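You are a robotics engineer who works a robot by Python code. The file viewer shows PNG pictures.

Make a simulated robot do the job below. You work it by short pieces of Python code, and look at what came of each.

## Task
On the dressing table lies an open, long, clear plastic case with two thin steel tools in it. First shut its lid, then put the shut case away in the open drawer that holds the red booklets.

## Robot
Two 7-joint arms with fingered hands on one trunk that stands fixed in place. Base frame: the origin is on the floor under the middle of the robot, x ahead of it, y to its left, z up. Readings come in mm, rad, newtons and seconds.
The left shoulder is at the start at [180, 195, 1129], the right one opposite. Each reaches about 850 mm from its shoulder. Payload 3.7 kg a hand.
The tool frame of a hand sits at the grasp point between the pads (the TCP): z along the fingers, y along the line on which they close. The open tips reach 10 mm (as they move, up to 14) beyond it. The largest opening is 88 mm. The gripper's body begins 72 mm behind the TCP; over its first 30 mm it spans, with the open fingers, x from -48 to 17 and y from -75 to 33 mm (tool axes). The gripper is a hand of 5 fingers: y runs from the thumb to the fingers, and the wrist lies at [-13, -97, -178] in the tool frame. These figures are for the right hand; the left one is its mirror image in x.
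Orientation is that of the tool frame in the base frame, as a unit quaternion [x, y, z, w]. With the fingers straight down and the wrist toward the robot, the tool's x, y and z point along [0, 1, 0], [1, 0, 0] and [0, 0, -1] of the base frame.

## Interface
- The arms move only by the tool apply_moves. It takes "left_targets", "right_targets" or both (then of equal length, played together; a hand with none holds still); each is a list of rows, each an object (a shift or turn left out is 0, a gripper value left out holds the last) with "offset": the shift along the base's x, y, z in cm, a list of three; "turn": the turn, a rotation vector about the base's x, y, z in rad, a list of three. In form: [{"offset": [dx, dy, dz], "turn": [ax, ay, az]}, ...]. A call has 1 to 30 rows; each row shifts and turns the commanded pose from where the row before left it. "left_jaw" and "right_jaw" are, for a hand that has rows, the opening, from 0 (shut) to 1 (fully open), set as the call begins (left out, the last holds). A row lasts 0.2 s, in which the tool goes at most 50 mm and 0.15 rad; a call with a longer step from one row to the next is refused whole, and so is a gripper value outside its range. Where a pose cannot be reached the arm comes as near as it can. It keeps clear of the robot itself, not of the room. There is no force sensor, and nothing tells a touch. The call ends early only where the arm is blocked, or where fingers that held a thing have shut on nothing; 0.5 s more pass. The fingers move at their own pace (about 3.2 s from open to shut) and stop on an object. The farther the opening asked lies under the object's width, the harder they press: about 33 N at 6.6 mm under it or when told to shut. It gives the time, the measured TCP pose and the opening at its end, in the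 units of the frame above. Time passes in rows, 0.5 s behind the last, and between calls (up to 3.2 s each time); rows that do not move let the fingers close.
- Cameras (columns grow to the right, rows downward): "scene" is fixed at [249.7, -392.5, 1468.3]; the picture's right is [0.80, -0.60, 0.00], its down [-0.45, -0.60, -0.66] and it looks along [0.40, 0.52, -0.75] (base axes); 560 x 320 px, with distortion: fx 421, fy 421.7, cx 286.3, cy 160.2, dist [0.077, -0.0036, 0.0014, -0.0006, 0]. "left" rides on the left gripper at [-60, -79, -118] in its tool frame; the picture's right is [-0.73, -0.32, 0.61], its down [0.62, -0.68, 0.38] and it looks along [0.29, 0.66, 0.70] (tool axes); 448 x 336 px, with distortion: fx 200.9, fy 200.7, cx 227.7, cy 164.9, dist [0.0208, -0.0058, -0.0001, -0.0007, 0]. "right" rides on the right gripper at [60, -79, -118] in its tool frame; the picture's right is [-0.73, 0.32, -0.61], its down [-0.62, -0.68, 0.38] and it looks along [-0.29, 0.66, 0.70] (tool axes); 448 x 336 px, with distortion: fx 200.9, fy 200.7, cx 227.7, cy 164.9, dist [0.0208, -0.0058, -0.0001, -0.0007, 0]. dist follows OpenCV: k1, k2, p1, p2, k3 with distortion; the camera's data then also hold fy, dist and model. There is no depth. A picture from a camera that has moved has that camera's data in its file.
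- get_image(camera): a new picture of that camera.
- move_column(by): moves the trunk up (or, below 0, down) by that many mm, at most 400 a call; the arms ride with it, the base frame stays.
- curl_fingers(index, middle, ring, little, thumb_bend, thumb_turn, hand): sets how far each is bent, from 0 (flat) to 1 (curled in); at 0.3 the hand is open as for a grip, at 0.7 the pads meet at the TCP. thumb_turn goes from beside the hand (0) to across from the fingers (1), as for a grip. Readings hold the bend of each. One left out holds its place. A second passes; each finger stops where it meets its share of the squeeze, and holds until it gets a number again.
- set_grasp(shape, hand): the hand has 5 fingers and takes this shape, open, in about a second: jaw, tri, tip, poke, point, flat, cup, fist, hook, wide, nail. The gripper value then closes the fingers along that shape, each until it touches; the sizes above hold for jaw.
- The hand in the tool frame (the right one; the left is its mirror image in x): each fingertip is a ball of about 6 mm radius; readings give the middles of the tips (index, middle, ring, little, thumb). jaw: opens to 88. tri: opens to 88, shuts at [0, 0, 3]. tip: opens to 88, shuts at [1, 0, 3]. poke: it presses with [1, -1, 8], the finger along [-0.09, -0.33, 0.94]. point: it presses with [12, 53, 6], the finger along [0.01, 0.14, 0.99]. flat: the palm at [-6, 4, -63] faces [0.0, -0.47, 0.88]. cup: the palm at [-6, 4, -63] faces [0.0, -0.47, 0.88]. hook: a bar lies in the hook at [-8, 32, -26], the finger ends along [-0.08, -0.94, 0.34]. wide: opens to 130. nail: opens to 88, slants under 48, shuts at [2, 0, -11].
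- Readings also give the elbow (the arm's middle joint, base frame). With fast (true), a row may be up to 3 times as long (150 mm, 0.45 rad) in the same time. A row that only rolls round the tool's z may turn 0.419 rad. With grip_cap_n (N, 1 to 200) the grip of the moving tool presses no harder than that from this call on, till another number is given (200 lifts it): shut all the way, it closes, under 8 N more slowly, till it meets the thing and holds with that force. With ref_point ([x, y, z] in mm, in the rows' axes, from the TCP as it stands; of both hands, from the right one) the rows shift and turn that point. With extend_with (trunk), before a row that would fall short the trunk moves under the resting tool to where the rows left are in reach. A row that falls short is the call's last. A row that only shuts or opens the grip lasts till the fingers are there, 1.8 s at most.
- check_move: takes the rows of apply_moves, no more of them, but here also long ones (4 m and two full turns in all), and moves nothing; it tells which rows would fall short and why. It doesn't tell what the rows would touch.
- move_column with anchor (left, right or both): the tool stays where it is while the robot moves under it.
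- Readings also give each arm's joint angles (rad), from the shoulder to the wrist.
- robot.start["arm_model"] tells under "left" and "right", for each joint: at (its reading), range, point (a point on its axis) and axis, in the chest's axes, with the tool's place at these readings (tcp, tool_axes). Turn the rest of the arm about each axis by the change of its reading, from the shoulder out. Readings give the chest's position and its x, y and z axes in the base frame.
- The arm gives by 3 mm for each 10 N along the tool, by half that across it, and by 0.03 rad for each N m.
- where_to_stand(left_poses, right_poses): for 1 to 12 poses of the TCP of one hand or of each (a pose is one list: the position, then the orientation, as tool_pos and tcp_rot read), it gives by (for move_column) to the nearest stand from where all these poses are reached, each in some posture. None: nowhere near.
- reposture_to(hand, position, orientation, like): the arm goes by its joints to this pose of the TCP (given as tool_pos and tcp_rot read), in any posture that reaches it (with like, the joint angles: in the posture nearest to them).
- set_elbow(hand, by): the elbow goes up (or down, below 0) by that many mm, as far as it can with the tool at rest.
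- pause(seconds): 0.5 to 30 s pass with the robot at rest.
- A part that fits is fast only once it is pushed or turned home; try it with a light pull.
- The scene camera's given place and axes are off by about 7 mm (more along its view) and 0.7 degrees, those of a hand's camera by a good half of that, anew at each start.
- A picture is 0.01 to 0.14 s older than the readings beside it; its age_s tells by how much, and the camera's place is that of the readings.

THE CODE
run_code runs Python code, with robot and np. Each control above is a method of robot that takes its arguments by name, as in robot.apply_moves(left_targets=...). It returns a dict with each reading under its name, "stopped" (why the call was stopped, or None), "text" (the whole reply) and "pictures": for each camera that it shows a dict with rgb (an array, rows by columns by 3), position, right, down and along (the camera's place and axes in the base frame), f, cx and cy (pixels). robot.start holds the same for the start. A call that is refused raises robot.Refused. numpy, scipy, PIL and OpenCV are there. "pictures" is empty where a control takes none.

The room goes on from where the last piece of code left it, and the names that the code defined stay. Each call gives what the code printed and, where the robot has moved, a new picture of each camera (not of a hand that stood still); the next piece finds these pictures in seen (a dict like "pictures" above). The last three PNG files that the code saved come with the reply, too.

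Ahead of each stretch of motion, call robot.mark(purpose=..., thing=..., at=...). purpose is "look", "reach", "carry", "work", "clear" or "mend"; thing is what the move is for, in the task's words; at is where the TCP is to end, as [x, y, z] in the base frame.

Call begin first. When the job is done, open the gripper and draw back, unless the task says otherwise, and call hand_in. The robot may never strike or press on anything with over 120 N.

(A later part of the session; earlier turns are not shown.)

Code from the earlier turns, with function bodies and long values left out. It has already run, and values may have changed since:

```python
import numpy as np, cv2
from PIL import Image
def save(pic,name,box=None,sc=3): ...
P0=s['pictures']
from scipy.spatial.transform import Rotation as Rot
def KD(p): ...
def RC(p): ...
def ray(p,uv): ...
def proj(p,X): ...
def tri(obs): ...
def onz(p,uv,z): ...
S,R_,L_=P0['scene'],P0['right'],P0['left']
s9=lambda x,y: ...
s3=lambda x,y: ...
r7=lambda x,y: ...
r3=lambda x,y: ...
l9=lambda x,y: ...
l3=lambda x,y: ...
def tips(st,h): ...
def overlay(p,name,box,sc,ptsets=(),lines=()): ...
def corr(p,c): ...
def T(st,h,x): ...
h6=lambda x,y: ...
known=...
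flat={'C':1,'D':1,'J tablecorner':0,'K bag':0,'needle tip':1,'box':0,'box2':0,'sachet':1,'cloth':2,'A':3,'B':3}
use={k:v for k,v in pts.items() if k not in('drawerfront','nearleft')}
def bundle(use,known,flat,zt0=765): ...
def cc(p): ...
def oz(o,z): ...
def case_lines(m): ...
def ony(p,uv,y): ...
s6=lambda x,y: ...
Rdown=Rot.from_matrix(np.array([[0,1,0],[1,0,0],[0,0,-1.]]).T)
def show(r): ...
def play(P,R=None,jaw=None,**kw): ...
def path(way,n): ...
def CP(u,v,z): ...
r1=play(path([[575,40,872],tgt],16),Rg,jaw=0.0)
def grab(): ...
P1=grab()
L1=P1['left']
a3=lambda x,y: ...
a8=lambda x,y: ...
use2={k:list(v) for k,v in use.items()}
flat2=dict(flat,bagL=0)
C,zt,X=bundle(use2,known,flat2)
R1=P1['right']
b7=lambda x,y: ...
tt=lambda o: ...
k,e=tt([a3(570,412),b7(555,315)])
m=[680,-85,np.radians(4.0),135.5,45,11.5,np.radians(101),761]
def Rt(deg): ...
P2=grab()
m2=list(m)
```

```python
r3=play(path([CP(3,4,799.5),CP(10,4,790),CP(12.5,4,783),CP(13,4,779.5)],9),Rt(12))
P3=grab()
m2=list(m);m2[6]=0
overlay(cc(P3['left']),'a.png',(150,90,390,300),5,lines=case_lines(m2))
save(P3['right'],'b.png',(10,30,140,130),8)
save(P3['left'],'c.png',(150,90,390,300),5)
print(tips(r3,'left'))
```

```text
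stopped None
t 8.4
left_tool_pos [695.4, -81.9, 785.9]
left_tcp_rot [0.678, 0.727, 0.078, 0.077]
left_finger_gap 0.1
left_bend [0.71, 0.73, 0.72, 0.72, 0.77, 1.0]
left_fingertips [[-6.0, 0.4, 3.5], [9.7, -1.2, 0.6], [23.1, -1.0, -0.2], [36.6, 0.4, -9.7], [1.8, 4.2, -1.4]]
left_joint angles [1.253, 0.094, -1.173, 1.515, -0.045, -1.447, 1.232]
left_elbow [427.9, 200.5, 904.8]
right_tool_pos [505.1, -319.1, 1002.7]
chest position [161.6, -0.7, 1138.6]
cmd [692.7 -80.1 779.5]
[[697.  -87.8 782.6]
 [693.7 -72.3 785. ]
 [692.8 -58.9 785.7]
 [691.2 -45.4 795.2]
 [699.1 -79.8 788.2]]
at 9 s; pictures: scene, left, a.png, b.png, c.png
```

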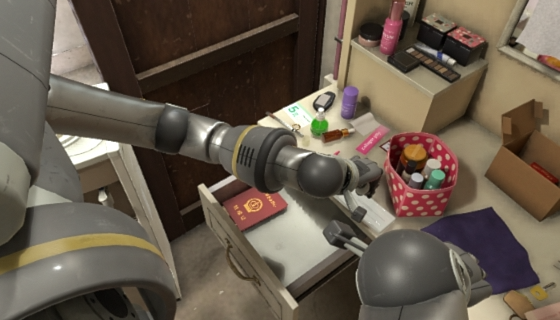

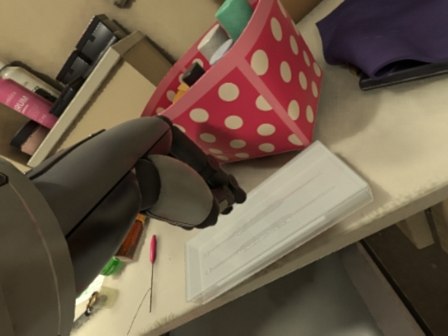

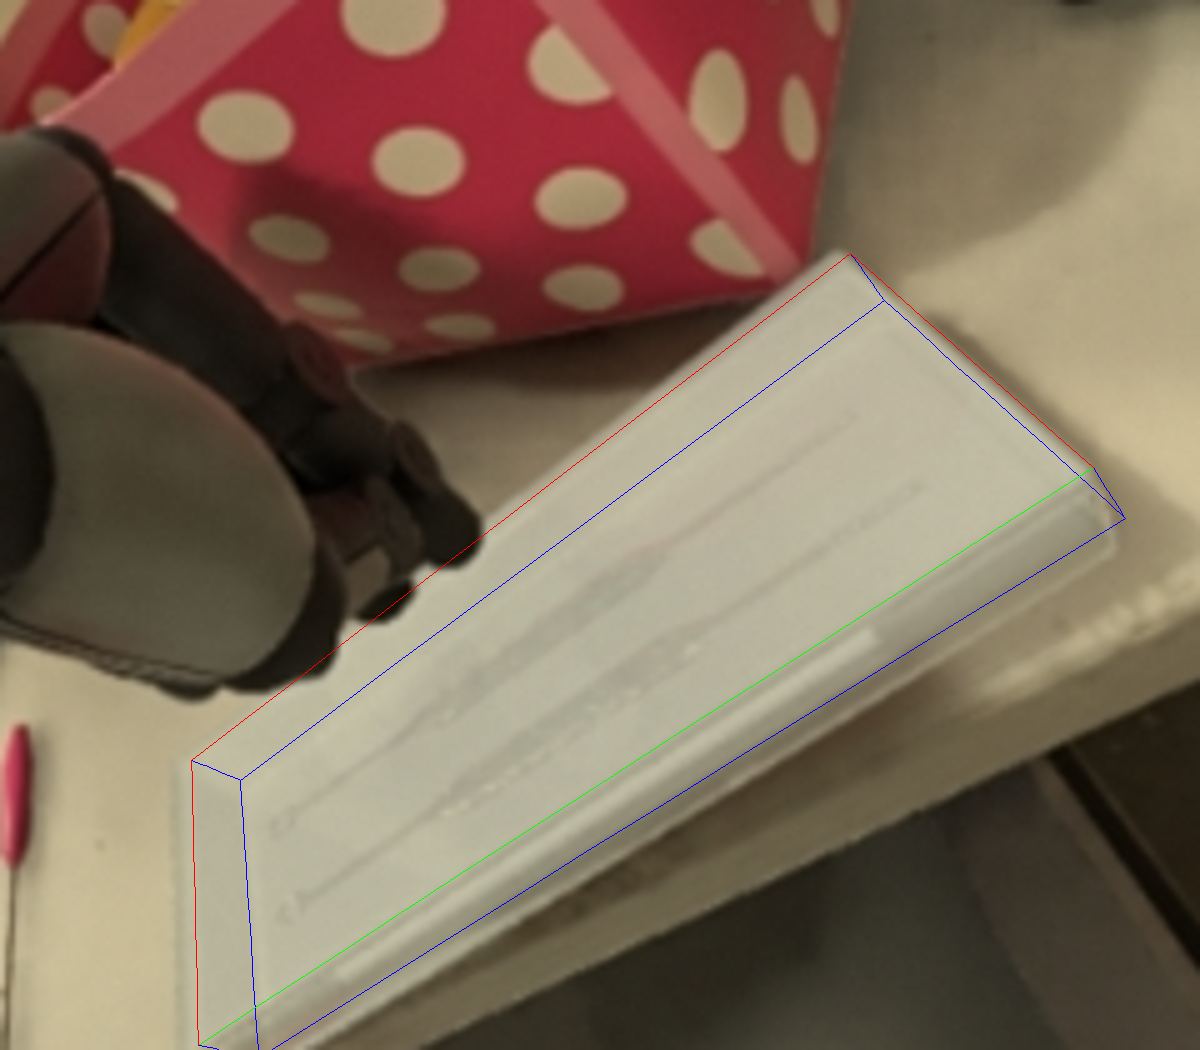

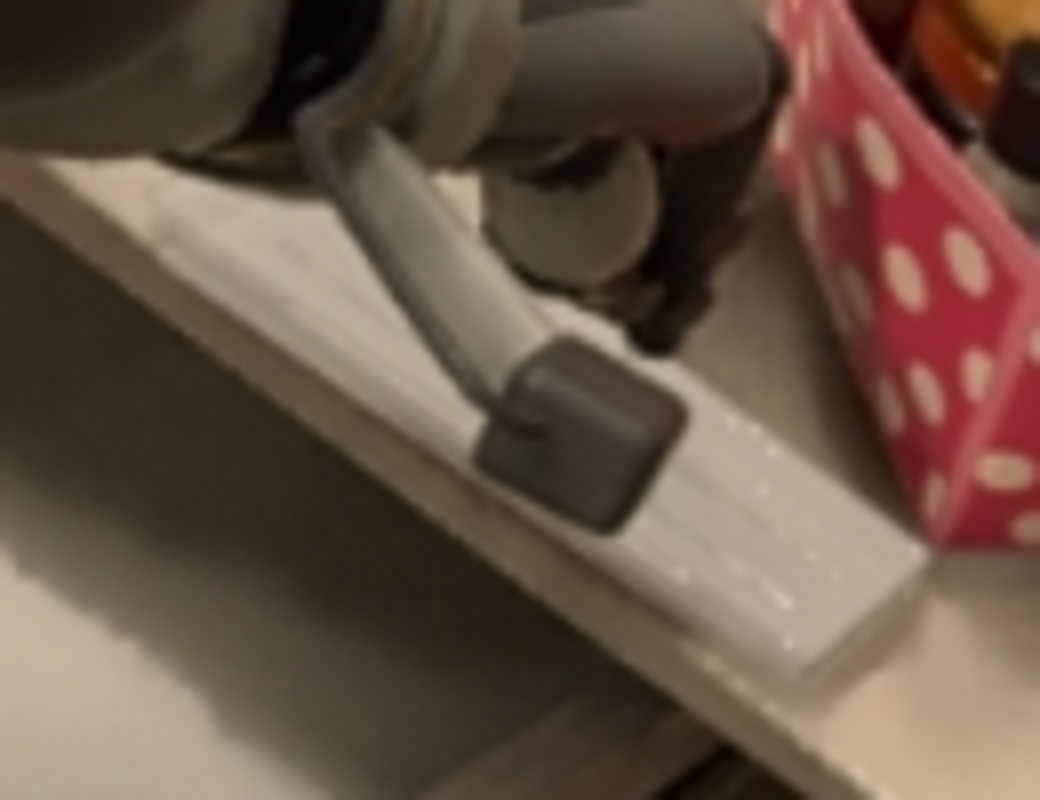

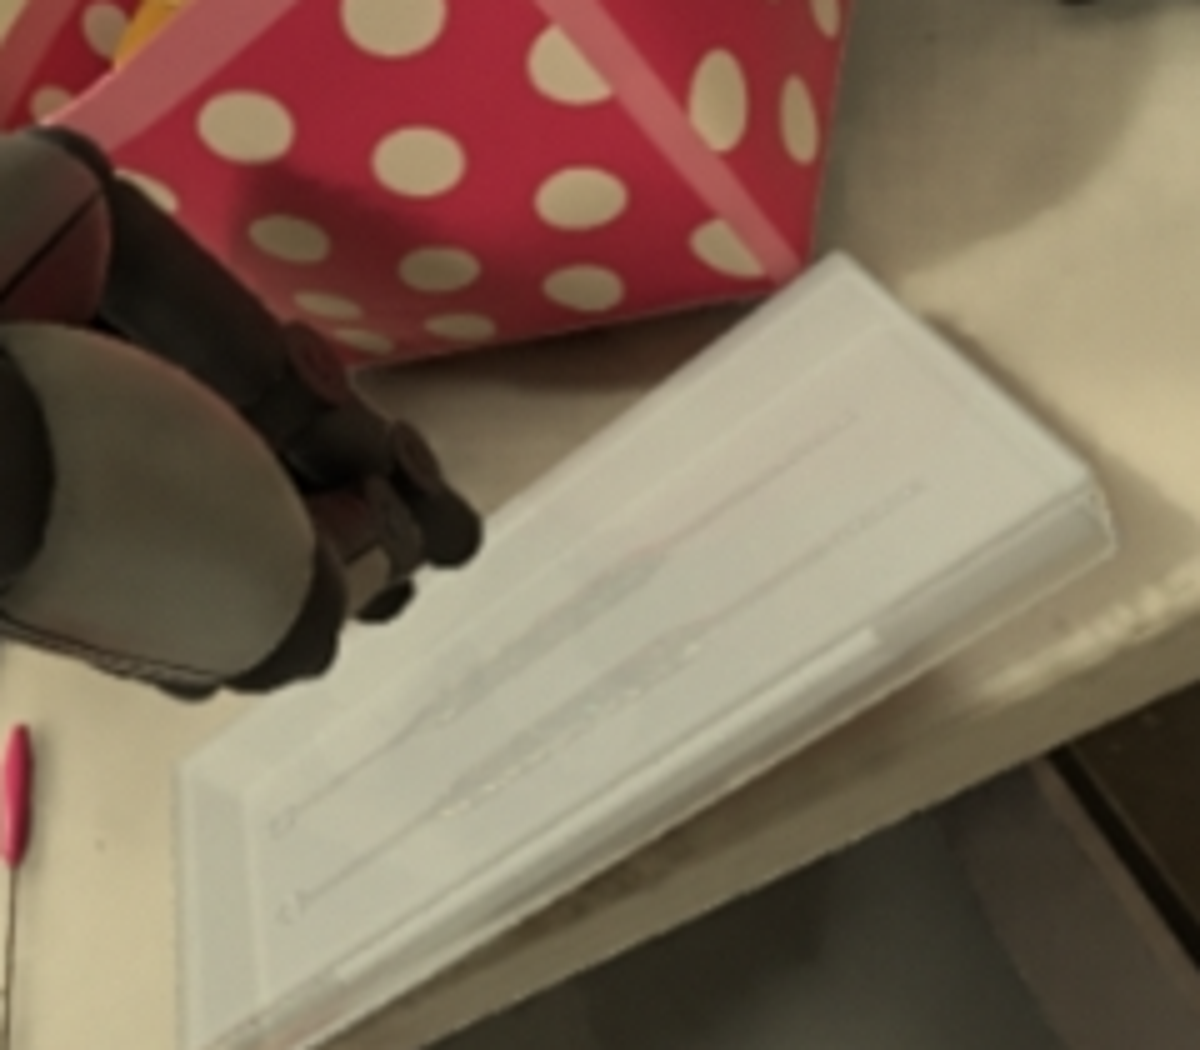

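```python
robot.mark(purpose='reach',thing='shut clear plastic case',at=CP(0,0,775).tolist())
P=[CP(12.5,4,792),CP(11,3.5,799),CP(8.5,3,803),CP(6,2,804.5),CP(3.5,1.2,804.5),CP(1.7,.6,803.5),CP(.5,.2,802.5),CP(0,0,802)]
r4=play(P,Rt(0),jaw=0.7)
P4=grab()
save(P4['left'],'a.png',(150,70,390,300),5)
save(P4['right'],'b.png',(10,10,150,130),8)
save(P4['scene'],'c.png',(320,140,430,245),9)
print(tips(r4,'left'))
```

```text
stopped None
t 10.8
left_tool_pos [679.9, -85.0, 800.5]
left_tcp_rot [0.683, 0.731, 0.001, -0.001]
left_finger_gap 61.1
left_bend [0.42, 0.42, 0.42, 0.44, 0.43, 0.99]
left_fingertips [[-5.0, 36.3, 2.3], [9.1, 36.9, 3.5], [22.7, 35.8, 0.4], [35.0, 35.7, -10.2], [0.1, -37.0, 1.4]]
left_joint angles [1.302, 0.056, -1.093, 1.501, 0.182, -1.585, 1.129]
left_elbow [441.7, 186.9, 918.3]
right_tool_pos [504.3, -317.8, 1003.3]
chest position [162.3, 0.3, 1137.9]
cmd [680. -85. 802.]
[[716.5 -87.5 798.2]
 [716.1 -73.4 797. ]
 [714.1 -59.9 800.2]
 [713.1 -47.7 810.8]
 [643.  -87.4 799.1]]
at 11 s; pictures: scene, left, a.png, b.png, c.png
```

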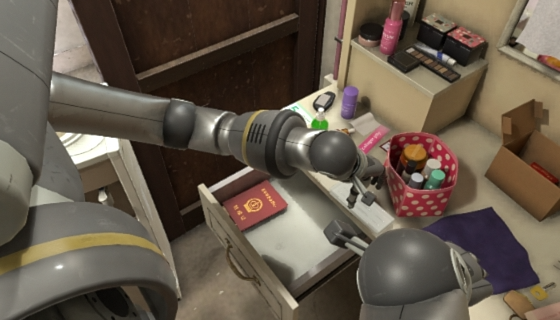

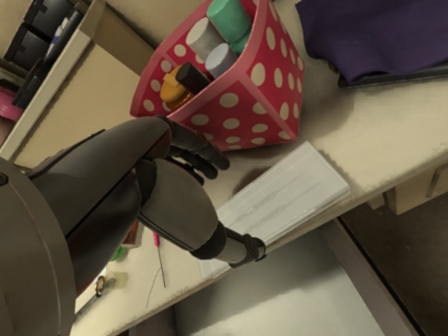

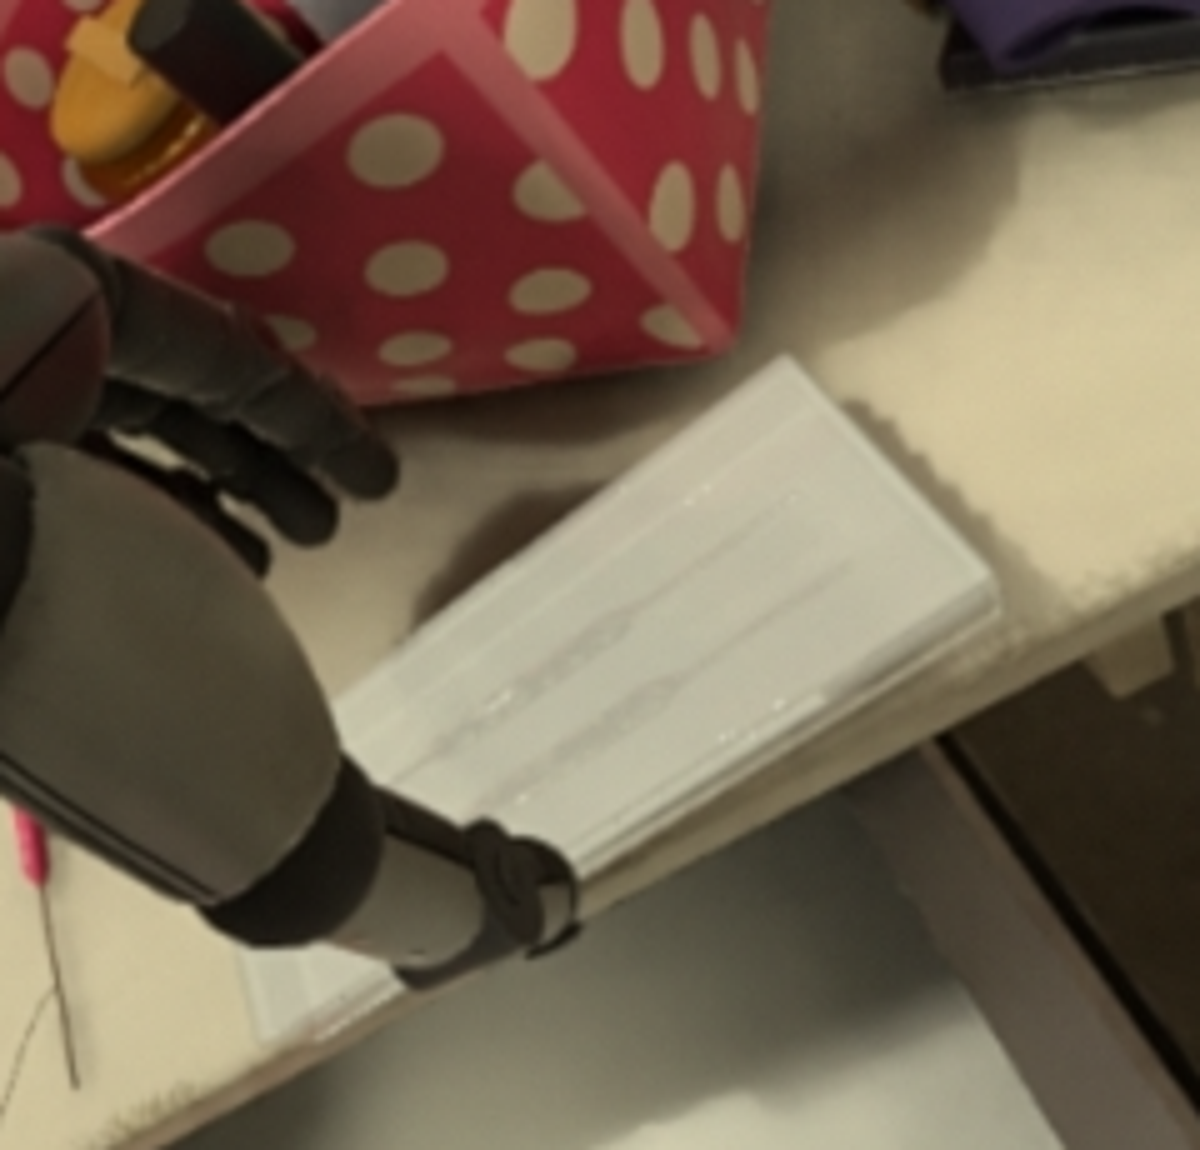

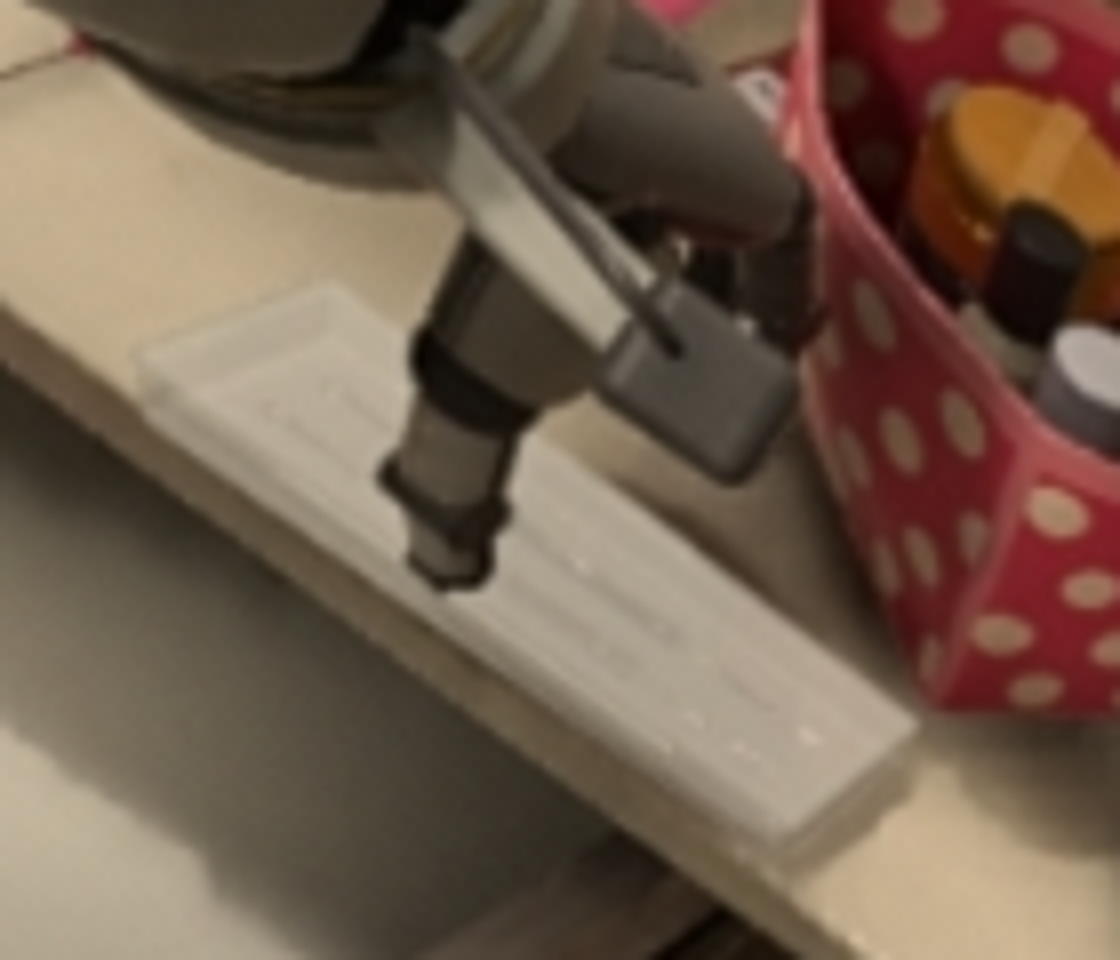

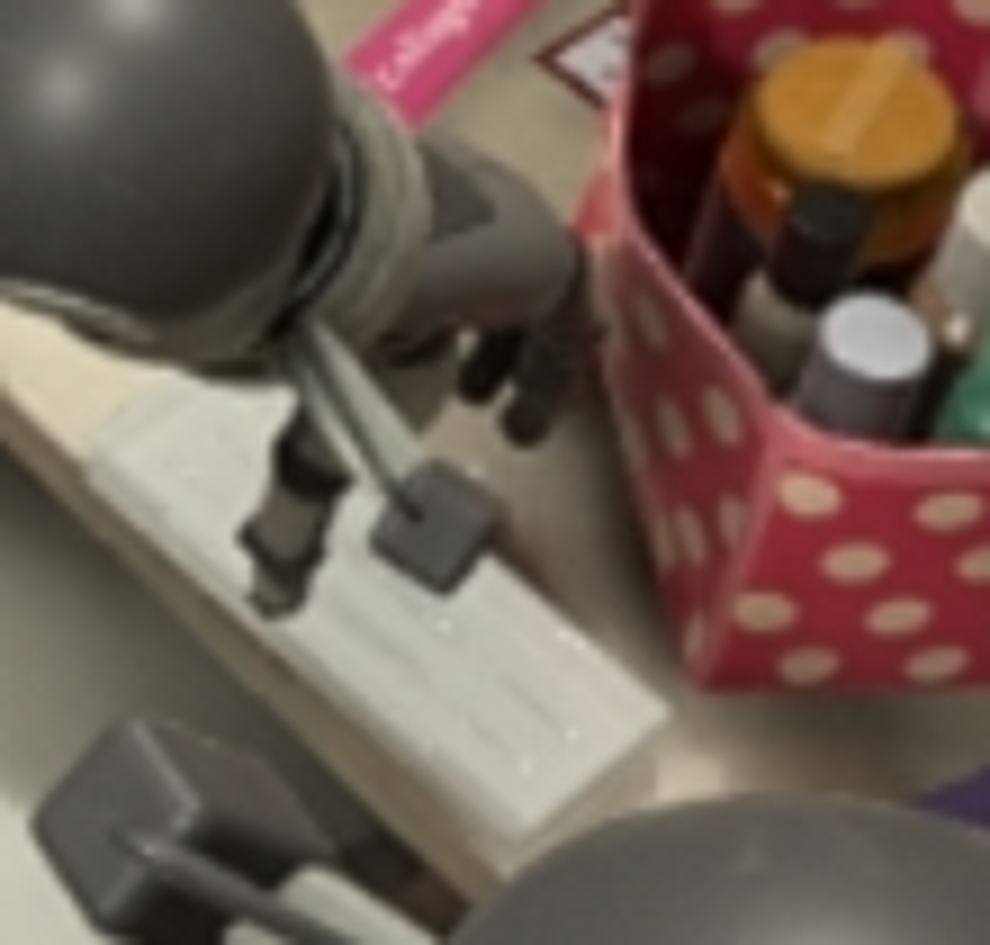

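```python
L4,R4,S4=P4['left'],P4['right'],P4['scene']
a5=lambda x,y:(L4,(150+x/5-.5,70+y/5-.5));b8=lambda x,y:(R4,(10+x/8-.5,10+y/8-.5));c9=lambda x,y:(S4,(320+x/9-.5,140+y/9-.5))
e5=lambda x,y:(P3['left'],(150+x/5-.5,90+y/5-.5))
cs={'far right':[a5(785,351),b8(921,724),c9(671,711)],'near right':[a5(990,573),b8(782,838),c9(516,836)],
'near left':[a5(268,1043),b8(136,355),c9(88,446)],'far left':[b8(326,282),e5(178,765)],'far right pressed':[e5(839,250),b8(921,724),c9(671,711)]}
for k,o in cs.items(): print(k,tt(o),[oz(x,775.5) for x in o])
print('needle tip',tt([a5(77,1089),l3(1248,409),a3(568,806)]))
# compare scene picture pressed vs free
a=np.array(P3['scene']['rgb'])[205:240,365:405];b=np.array(P4['scene']['rgb'])[205:240,365:405];c=np.array(P0['scene']['rgb'])[205:240,365:405]
Image.fromarray(np.hstack([c,a,b]).astype(np.uint8)).resize((120*13,35*13),Image.BICUBIC).save('a.png')
```

```text
far right (array([ 703.5, -149.6,  775.6]), [0.9, 1.1, 1.3]) [array([ 702.5, -149.8,  775.5]), array([ 703.6, -148.4,  775.5]), array([ 704.8, -150.3,  775.5])]
near right (array([ 657. , -151.2,  772.5]), [1.4, 1.6, 0.4]) [array([ 657. , -151.9,  775.5]), array([ 653.9, -151. ,  775.5]), array([ 655.1, -152.7,  775.5])]
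near left (array([649.7, -20.2, 777.4]), [1.7, 2.6, 1.0]) [array([649.7, -20.8, 775.5]), array([652.2, -15.6, 775.5]), array([650.6, -20.3, 775.5])]
far left (array([700. ,  -9.6, 770.2]), [0.5, 0.5]) [array([695.3, -13.5, 775.5]), array([695.7, -16. , 775.5])]
far right pressed (array([ 703.3, -149.9,  777.2]), [0.5, 1.3, 1.1]) [array([ 705.8, -150. ,  775.5]), array([ 703.6, -148.4,  775.5]), array([ 704.8, -150.3,  775.5])]
needle tip (array([666.4,  45.2, 762.4]), [2.1, 1.3, 0.9])
at 11 s; pictures: a.png
```

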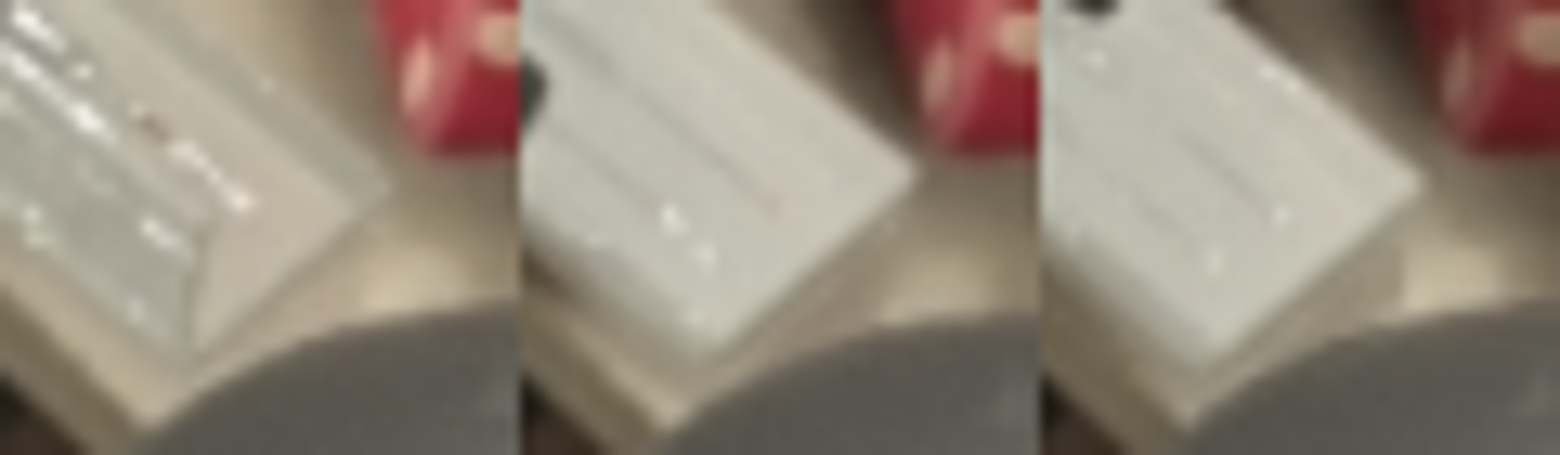

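```python
m=[676.8,-84,np.radians(3.4),135.5,46,14,0,761.5]
g=CP(0,-1,772.3)
robot.mark(purpose='reach',thing='shut clear plastic case',at=g.tolist())
r5=play(path([g],5),Rt(2))
print(tips(r5,'left'))
r6=play([g],None,jaw=0.0,grip_cap_n=12)
print(tips(r6,'left'))
P6=grab()
save(P6['left'],'a.png',(150,70,420,336),4)
save(P6['right'],'b.png',(10,10,150,130),8)
save(P6['scene'],'c.png',(320,140,430,245),9)
```

```text
stopped None
t 12.2
left_tool_pos [678.2, -85.7, 772.0]
left_tcp_rot [0.685, 0.728, 0.012, 0.009]
left_finger_gap 60.8
left_bend [0.42, 0.42, 0.42, 0.44, 0.43, 0.99]
left_fingertips [[-5.0, 36.3, 2.3], [9.1, 36.9, 3.5], [22.7, 35.8, 0.4], [35.0, 35.7, -10.2], [0.1, -37.0, 1.4]]
left_joint angles [1.255, 0.065, -1.124, 1.477, 0.122, -1.51, 1.154]
left_elbow [429.4, 188.8, 907.2]
right_tool_pos [504.3, -317.8, 1003.1]
chest position [162.3, 0.3, 1137.9]
cmd [676.9 -85.  772.3]
[[714.8 -88.5 770.8]
 [714.6 -74.4 769.6]
 [712.5 -60.9 772.7]
 [711.4 -48.6 783.4]
 [641.3 -87.8 769.5]]
stopped None
t 13.9
left_tool_pos [678.4, -85.8, 772.0]
left_tcp_rot [0.685, 0.728, 0.012, 0.009]
left_finger_gap 40.9
left_bend [0.51, 0.51, 0.52, 0.49, 0.52, 1.0]
left_fingertips [[-5.2, 25.9, 2.9], [8.9, 26.8, 3.3], [24.0, 25.9, -0.2], [36.8, 31.1, -10.2], [-1.7, -26.7, 1.8]]
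left_joint angles [1.255, 0.065, -1.124, 1.477, 0.124, -1.51, 1.154]
left_elbow [430.9, 188.6, 904.9]
right_tool_pos [504.4, -317.8, 1002.9]
chest position [162.3, 0.3, 1137.8]
cmd [676.9 -85.  772.3]
[[704.6 -89.4 769.9]
 [704.7 -75.3 769.5]
 [702.8 -60.3 773.1]
 [706.9 -47.2 783.2]
 [651.9 -89.1 769.4]]
at 14 s; pictures: scene, left, a.png, b.png, c.png
```

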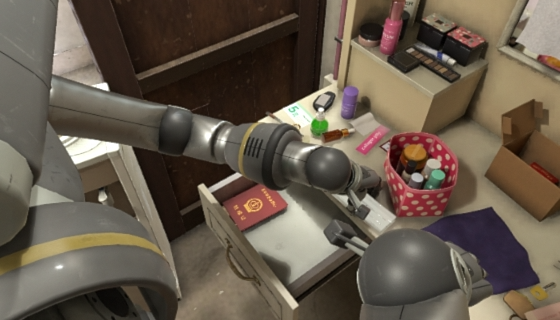

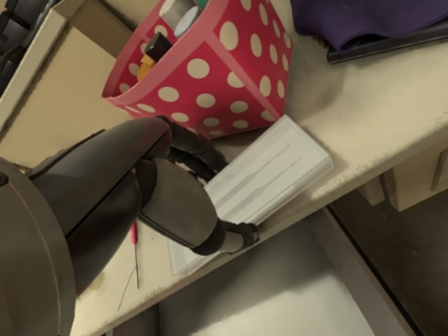

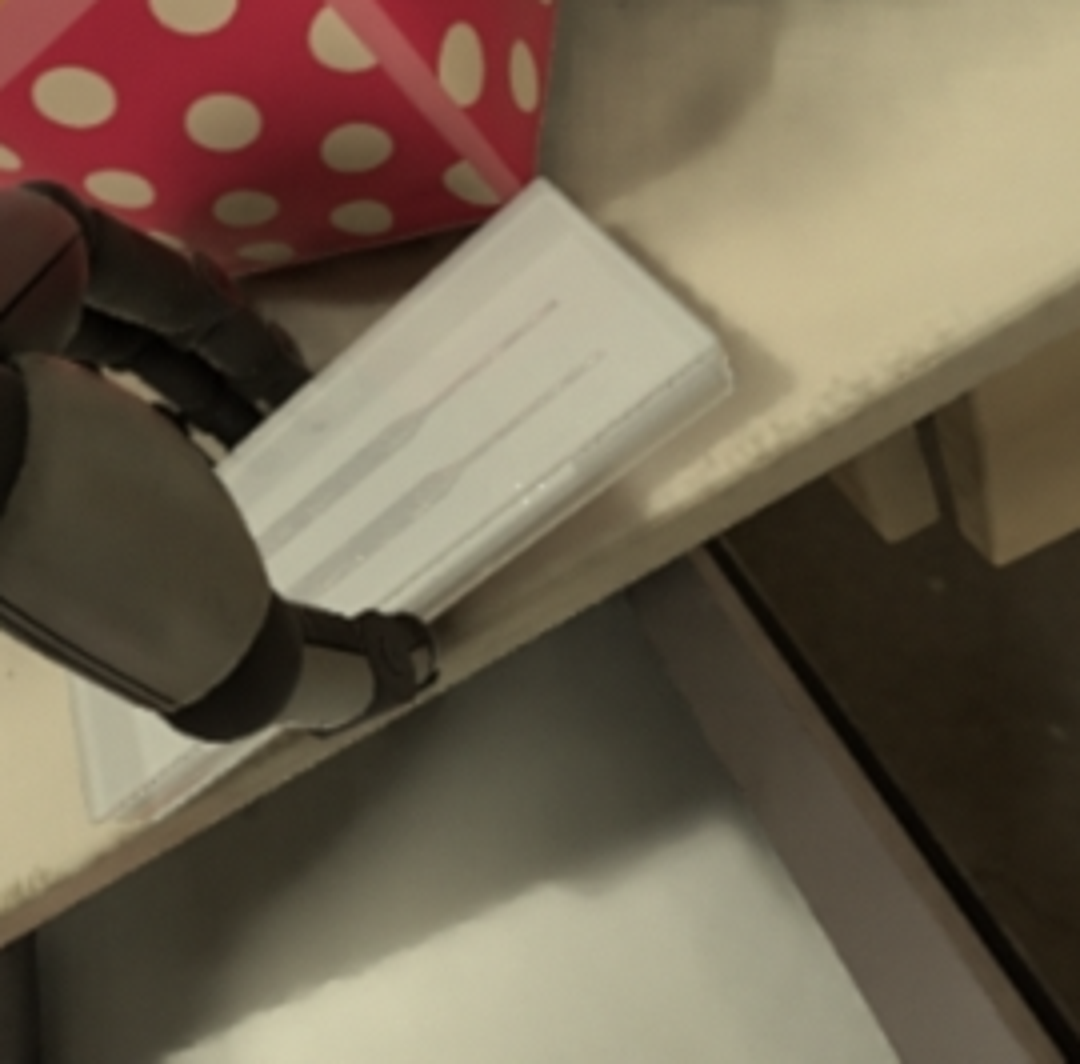

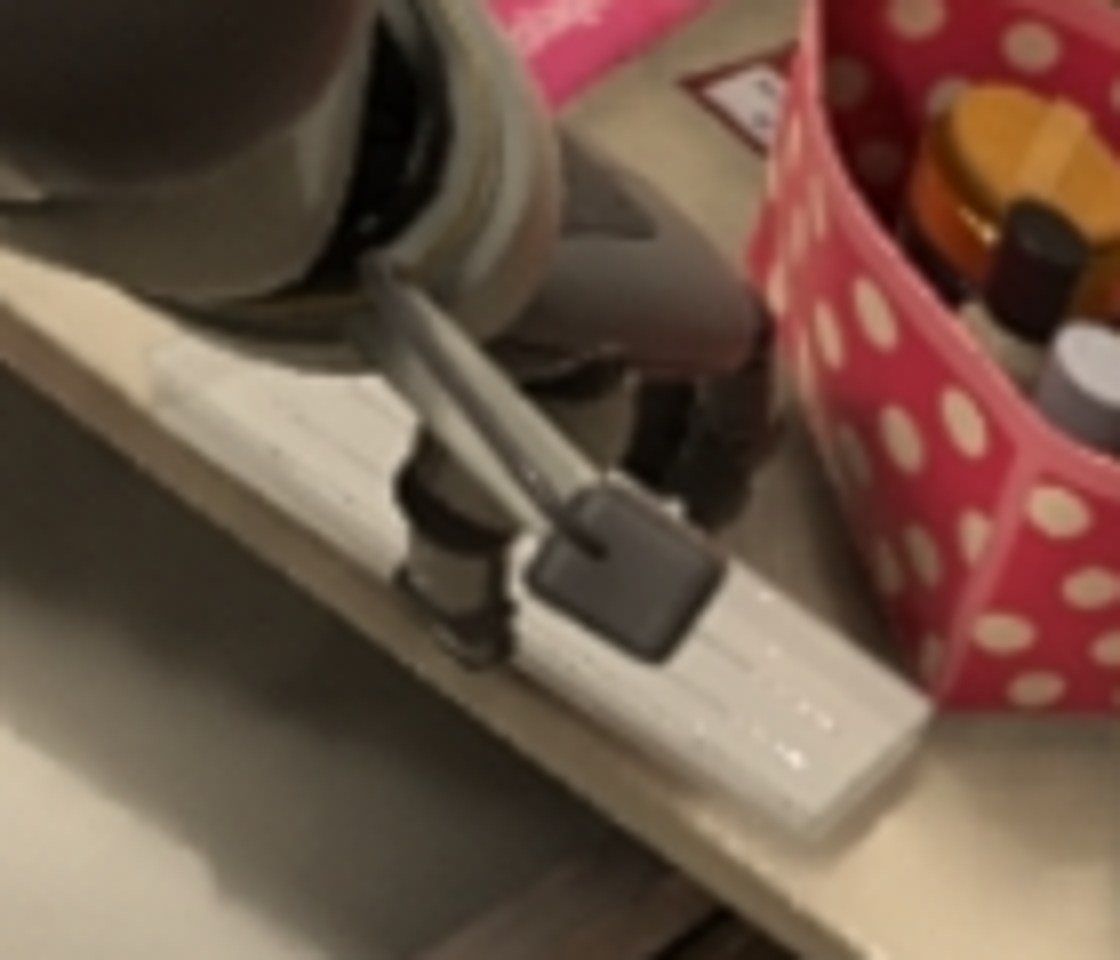

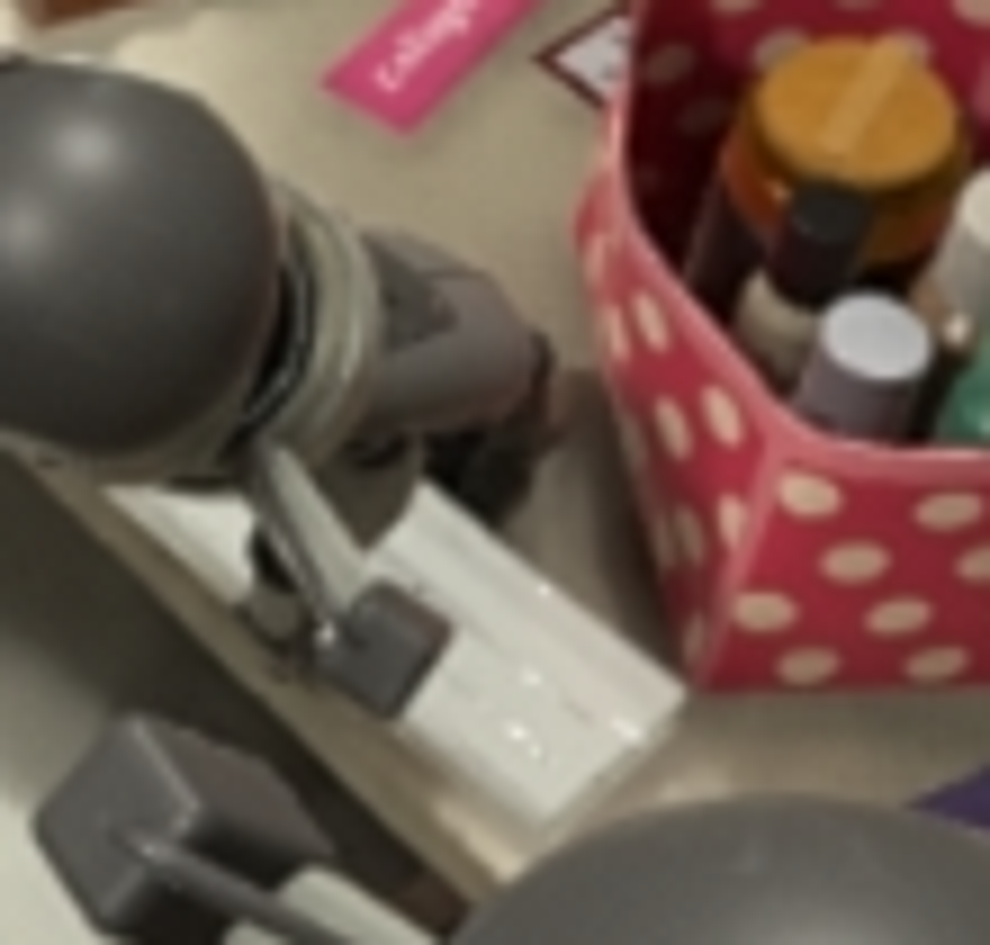

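```python
L6,R6,S6=P6['left'],P6['right'],P6['scene']
a4=lambda x,y:(L6,(150+x/4-.5,70+y/4-.5));b8=lambda x,y:(R6,(10+x/8-.5,10+y/8-.5));c9=lambda x,y:(S6,(320+x/9-.5,140+y/9-.5))
for k,o in {'far right':[a4(542,177),b8(938,706),c9(689,692)],'near right':[a4(718,338),b8(815,812),c9(546,815)],'near left':[a4(97,820),b8(150,345)]}.items(): print(k,tt(o))
Rp=Rot.from_euler('z',np.radians(-0.7))*Rot.from_euler('y',-np.radians(2))*Rdown
robot.mark(purpose='carry',thing='shut clear plastic case into the open drawer with the red booklets',at=[570,-29,665])
P=path([[674,-84.5,788],[655,-77,802],[612,-54,798],[580,-35,772],[571,-29.5,735],[570,-29,700]],16)
print(P)
r7=play(P,Rp)
P7=grab()
save(P7['left'],'a.png',(150,70,420,336),4)
save(P7['scene'],'c.png',(190,140,400,320),6)
```

```text
far right (array([ 710.1, -149.1,  775.4]), [2.2, 1.6, 1.3])
near right (array([ 659.3, -154. ,  781.9]), [1.1, 1.2, 1.3])
near left (array([655.5, -13.6, 770. ]), [3.2, 3.2])
[[676.7 -85.  774.4]
 [676.1 -85.1 780.5]
 [673.3 -84.3 789.3]
 [664.3 -80.9 797.9]
 [649.8 -74.6 803.4]
 [633.7 -66.4 804.2]
 [616.8 -56.8 800. ]
 [600.  -46.9 791.8]
 [585.6 -38.4 779.9]
 [576.4 -32.8 764.1]
 [572.2 -30.3 746.6]
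 [570.7 -29.3 730.5]
 [570.2 -29.  717.4]
 [570.  -29.  707.9]
 [570.  -29.  702. ]
 [570.  -29.  700. ]]
stopped None
t 17.6
left_tool_pos [570.7, -28.3, 697.8]
left_tcp_rot [0.713, 0.701, 0.012, 0.012]
left_finger_gap 39.5
left_bend [0.51, 0.51, 0.51, 0.55, 0.53, 1.0]
left_fingertips [[-5.2, 25.9, 2.9], [9.7, 27.5, 2.9], [23.1, 26.4, -0.4], [36.1, 23.8, -9.9], [0.4, -26.5, 3.2]]
left_joint angles [1.025, 0.326, -1.253, 1.829, -0.005, -1.475, 1.258]
left_elbow [364.1, 277.4, 859.3]
right_tool_pos [504.4, -317.8, 1002.9]
chest position [162.6, 0.4, 1137.6]
cmd [570. -29. 700.]
at 18 s; pictures: scene, left, a.png, c.png
```

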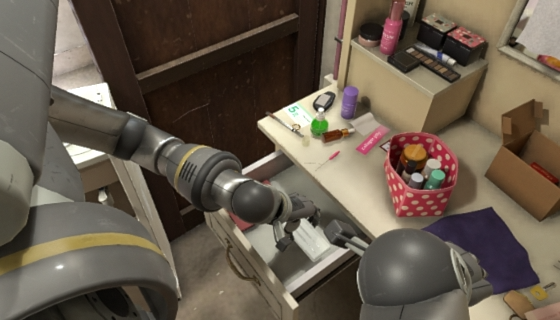

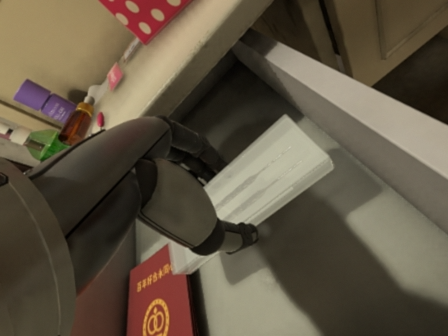

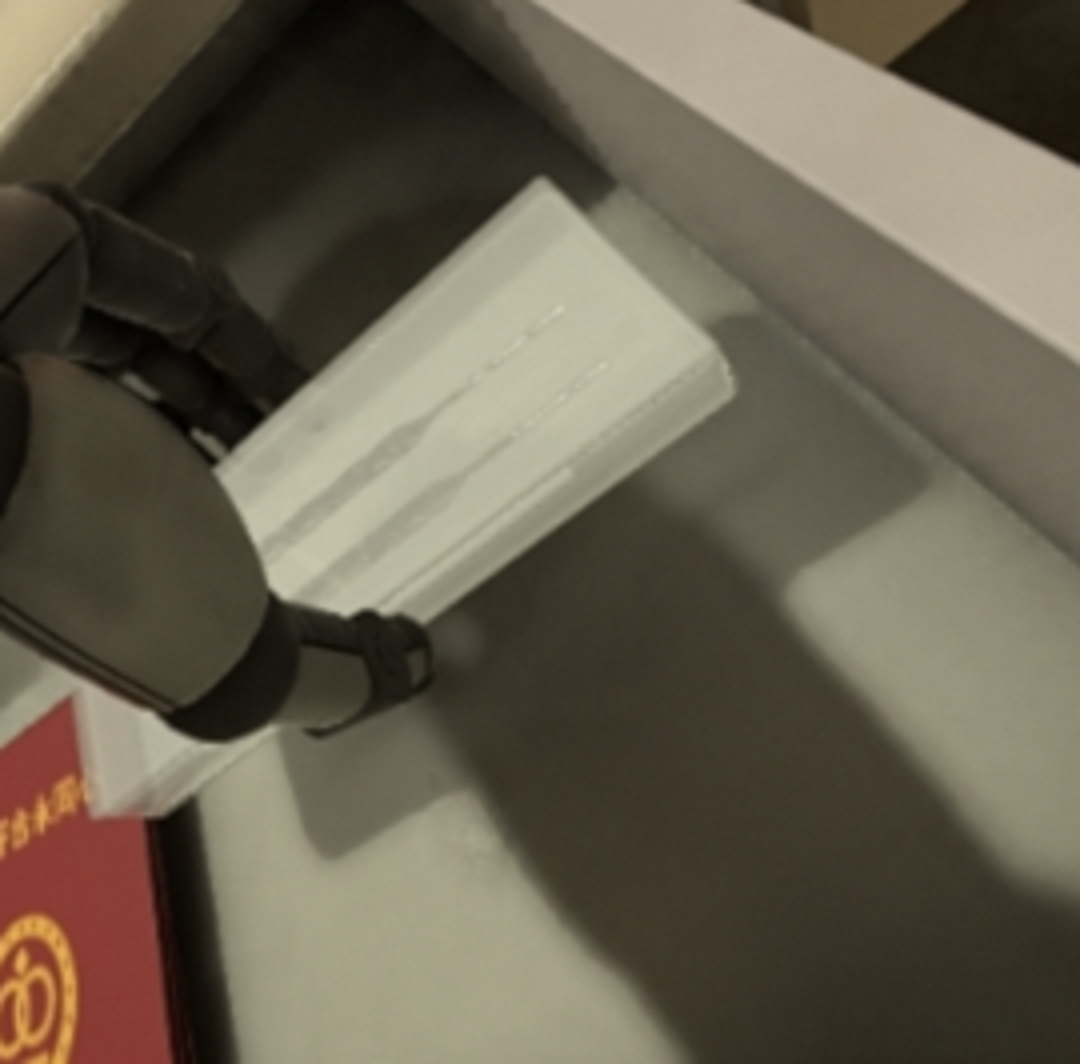

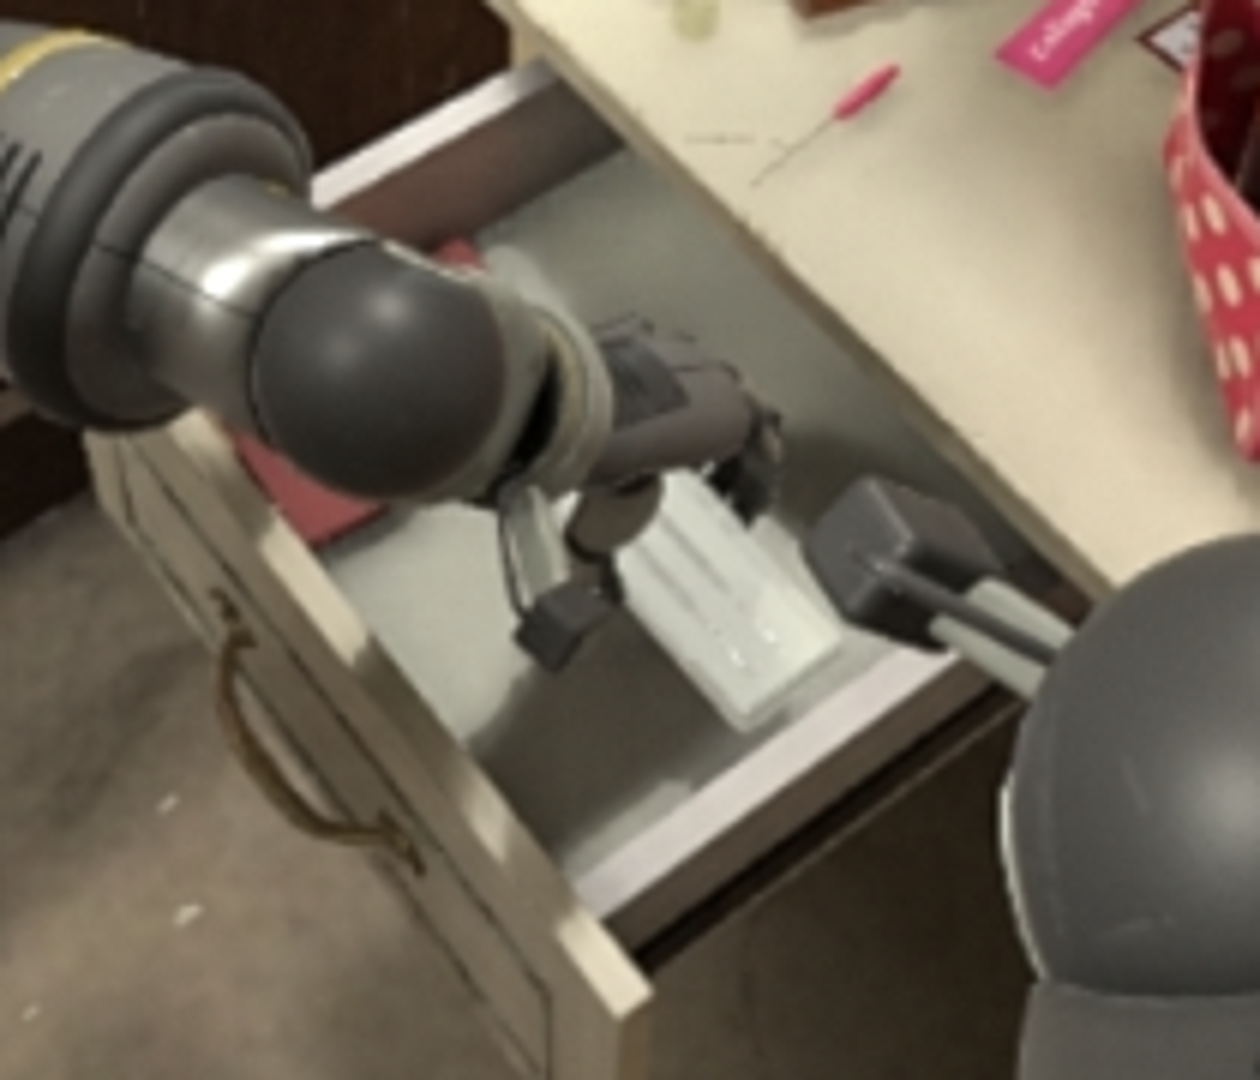

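```python
L7,S7=P7['left'],P7['scene']
a4=lambda x,y:(L7,(150+x/4-.5,70+y/4-.5));c6=lambda x,y:(S7,(190+x/6-.5,140+y/6-.5))
print([ony(cc(L7),a4(*q)[1],-114.5) for q in((620,185),(760,300),(945,450),(1075,560))])
print('top',[oz(a4(*q),720) for q in((510,0),(1075,385))])
print('stain',tt([s6(533,640),a3(965,1138),a4(478,842)]))
print('far right',tt([a4(541,176),c6(842,637)]),'near right',tt([a4(716,342),c6(745,712)]),'near right bottom',tt([a4(737,395),c6(745,733)]))
print('book edge',[oz(a4(*q),667) for q in((145,825),(172,1060))])
```

```text
[array([ 638.1, -114.5,  642.2]), array([ 585.7, -114.5,  645. ]), array([ 540.4, -114.5,  648.1]), array([ 518.1, -114.5,  647. ])]
top [array([ 618. , -111.4,  720. ]), array([ 515.9, -111.5,  720. ])]
stain (array([538.6,  10.7, 616.8]), [2.5, 3.0, 4.3])
far right (array([594.7, -95. , 706.5]), [0.9, 0.9]) near right (array([551. , -95.6, 703.6]), [1.1, 1.1]) near right bottom (array([553.1, -94.3, 684.5]), [1.5, 1.5])
book edge [array([560.6,  60.6, 667. ]), array([518.3,  63.3, 667. ])]
at 18 s; pictures: none, as the robot has not moved
```

```python
print('L wall top',[oz(o,720) for o in (l3(1067,612),l3(1418,1035),l3(1200,790),s6(130,308),s6(555,78),a3(485,1000))])
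for y in(159,161):
    print(y,ony(cc(S),s6(480,232)[1],y),ony(cc(S),s6(625,148)[1],y),ony(cc(L1),a3(600,900)[1],y),ony(cc(L1),a3(612,1000)[1],y),ony(cc(L7),(135,250),y))
save(L7,'a.png',(90,190,300,336),6)
g=np.array(L1['rgb'])[200:336,120:380].astype(float).mean(2);g=np.clip((g-120)*3,0,255)
Image.fromarray(g.astype(np.uint8)).resize((260*4,136*4),Image.BICUBIC).save('b.png')
print('stain cand',oz(s6(533,640),654),oz(a3(965,1138),654),oz(a4(478,842),654),oz(a3(872,992),654))
```

```text
L wall top [array([663., 159., 720.]), array([465.9, 157.1, 720. ]), array([560.6, 162.6, 720. ]), array([468.5, 162.6, 720. ]), array([664.1, 161.7, 720. ]), array([641.6, 161.3, 720. ])]
159 [623.6 159.  654.3] [699.7 159.  655.3] [687.4 159.  654.3] [638.2 159.  652.4] [641.2 159.  654.3]
161 [624.9 161.  651.4] [701.3 161.  652.3] [688.3 161.  652.6] [638.8 161.  650.7] [642.4 161.  653. ]
stain cand [528.2  -7.6 654. ] [540.2  -6.5 654. ] [525.4  -9.2 654. ] [590.3  11.3 654. ]
at 18 s; pictures: a.png, b.png
```

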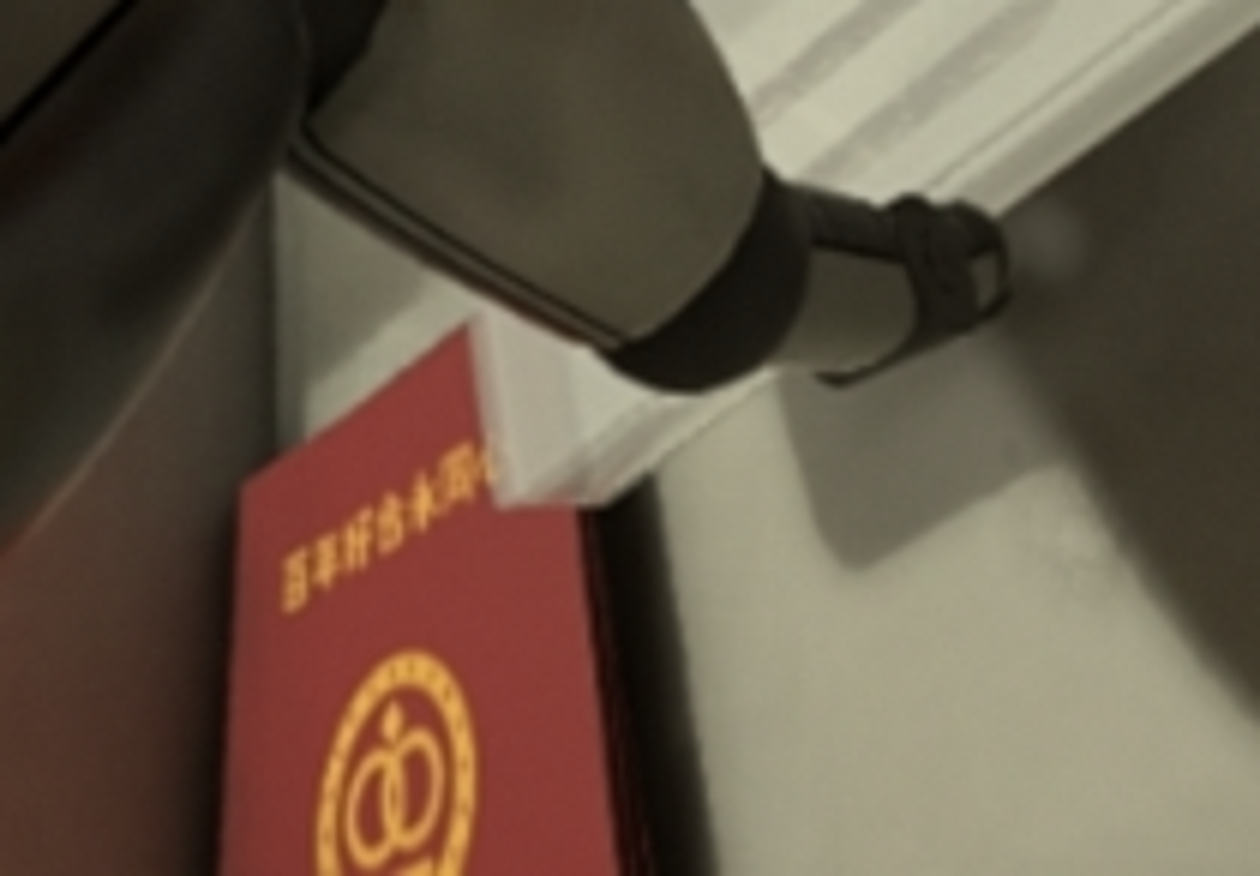

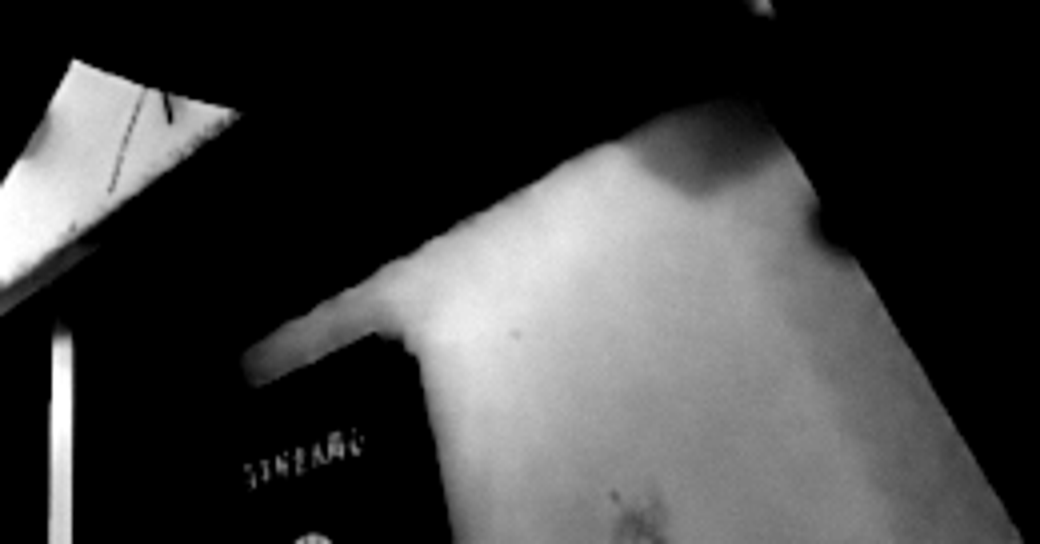

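```python
r8=play(path([[570,-28.5,663]],6))
P8=grab()
print(tips(r8,'left'))
save(P8['left'],'a.png',(150,70,420,336),4)
save(P8['scene'],'c.png',(190,140,400,320),6)
```

```text
stopped None
t 19.0
left_tool_pos [569.1, -29.2, 662.6]
left_tcp_rot [0.712, 0.702, 0.012, 0.012]
left_finger_gap 39.9
left_bend [0.51, 0.51, 0.51, 0.55, 0.54, 1.0]
left_fingertips [[-5.2, 25.9, 2.9], [9.4, 27.7, 3.0], [23.1, 26.4, -0.4], [36.1, 23.8, -9.9], [0.4, -26.5, 3.2]]
left_joint angles [0.998, 0.319, -1.285, 1.735, -0.044, -1.382, 1.295]
left_elbow [353.2, 271.6, 853.7]
right_tool_pos [504.1, -317.8, 1003.0]
chest position [162.1, 0.3, 1137.8]
cmd [570.  -28.5 663. ]
[[595.  -34.8 660.6]
 [597.  -20.2 660.5]
 [595.8  -6.5 663.9]
 [593.1   6.6 673.3]
 [542.7 -28.4 658.5]]
at 19 s; pictures: scene, left, a.png, c.png
```

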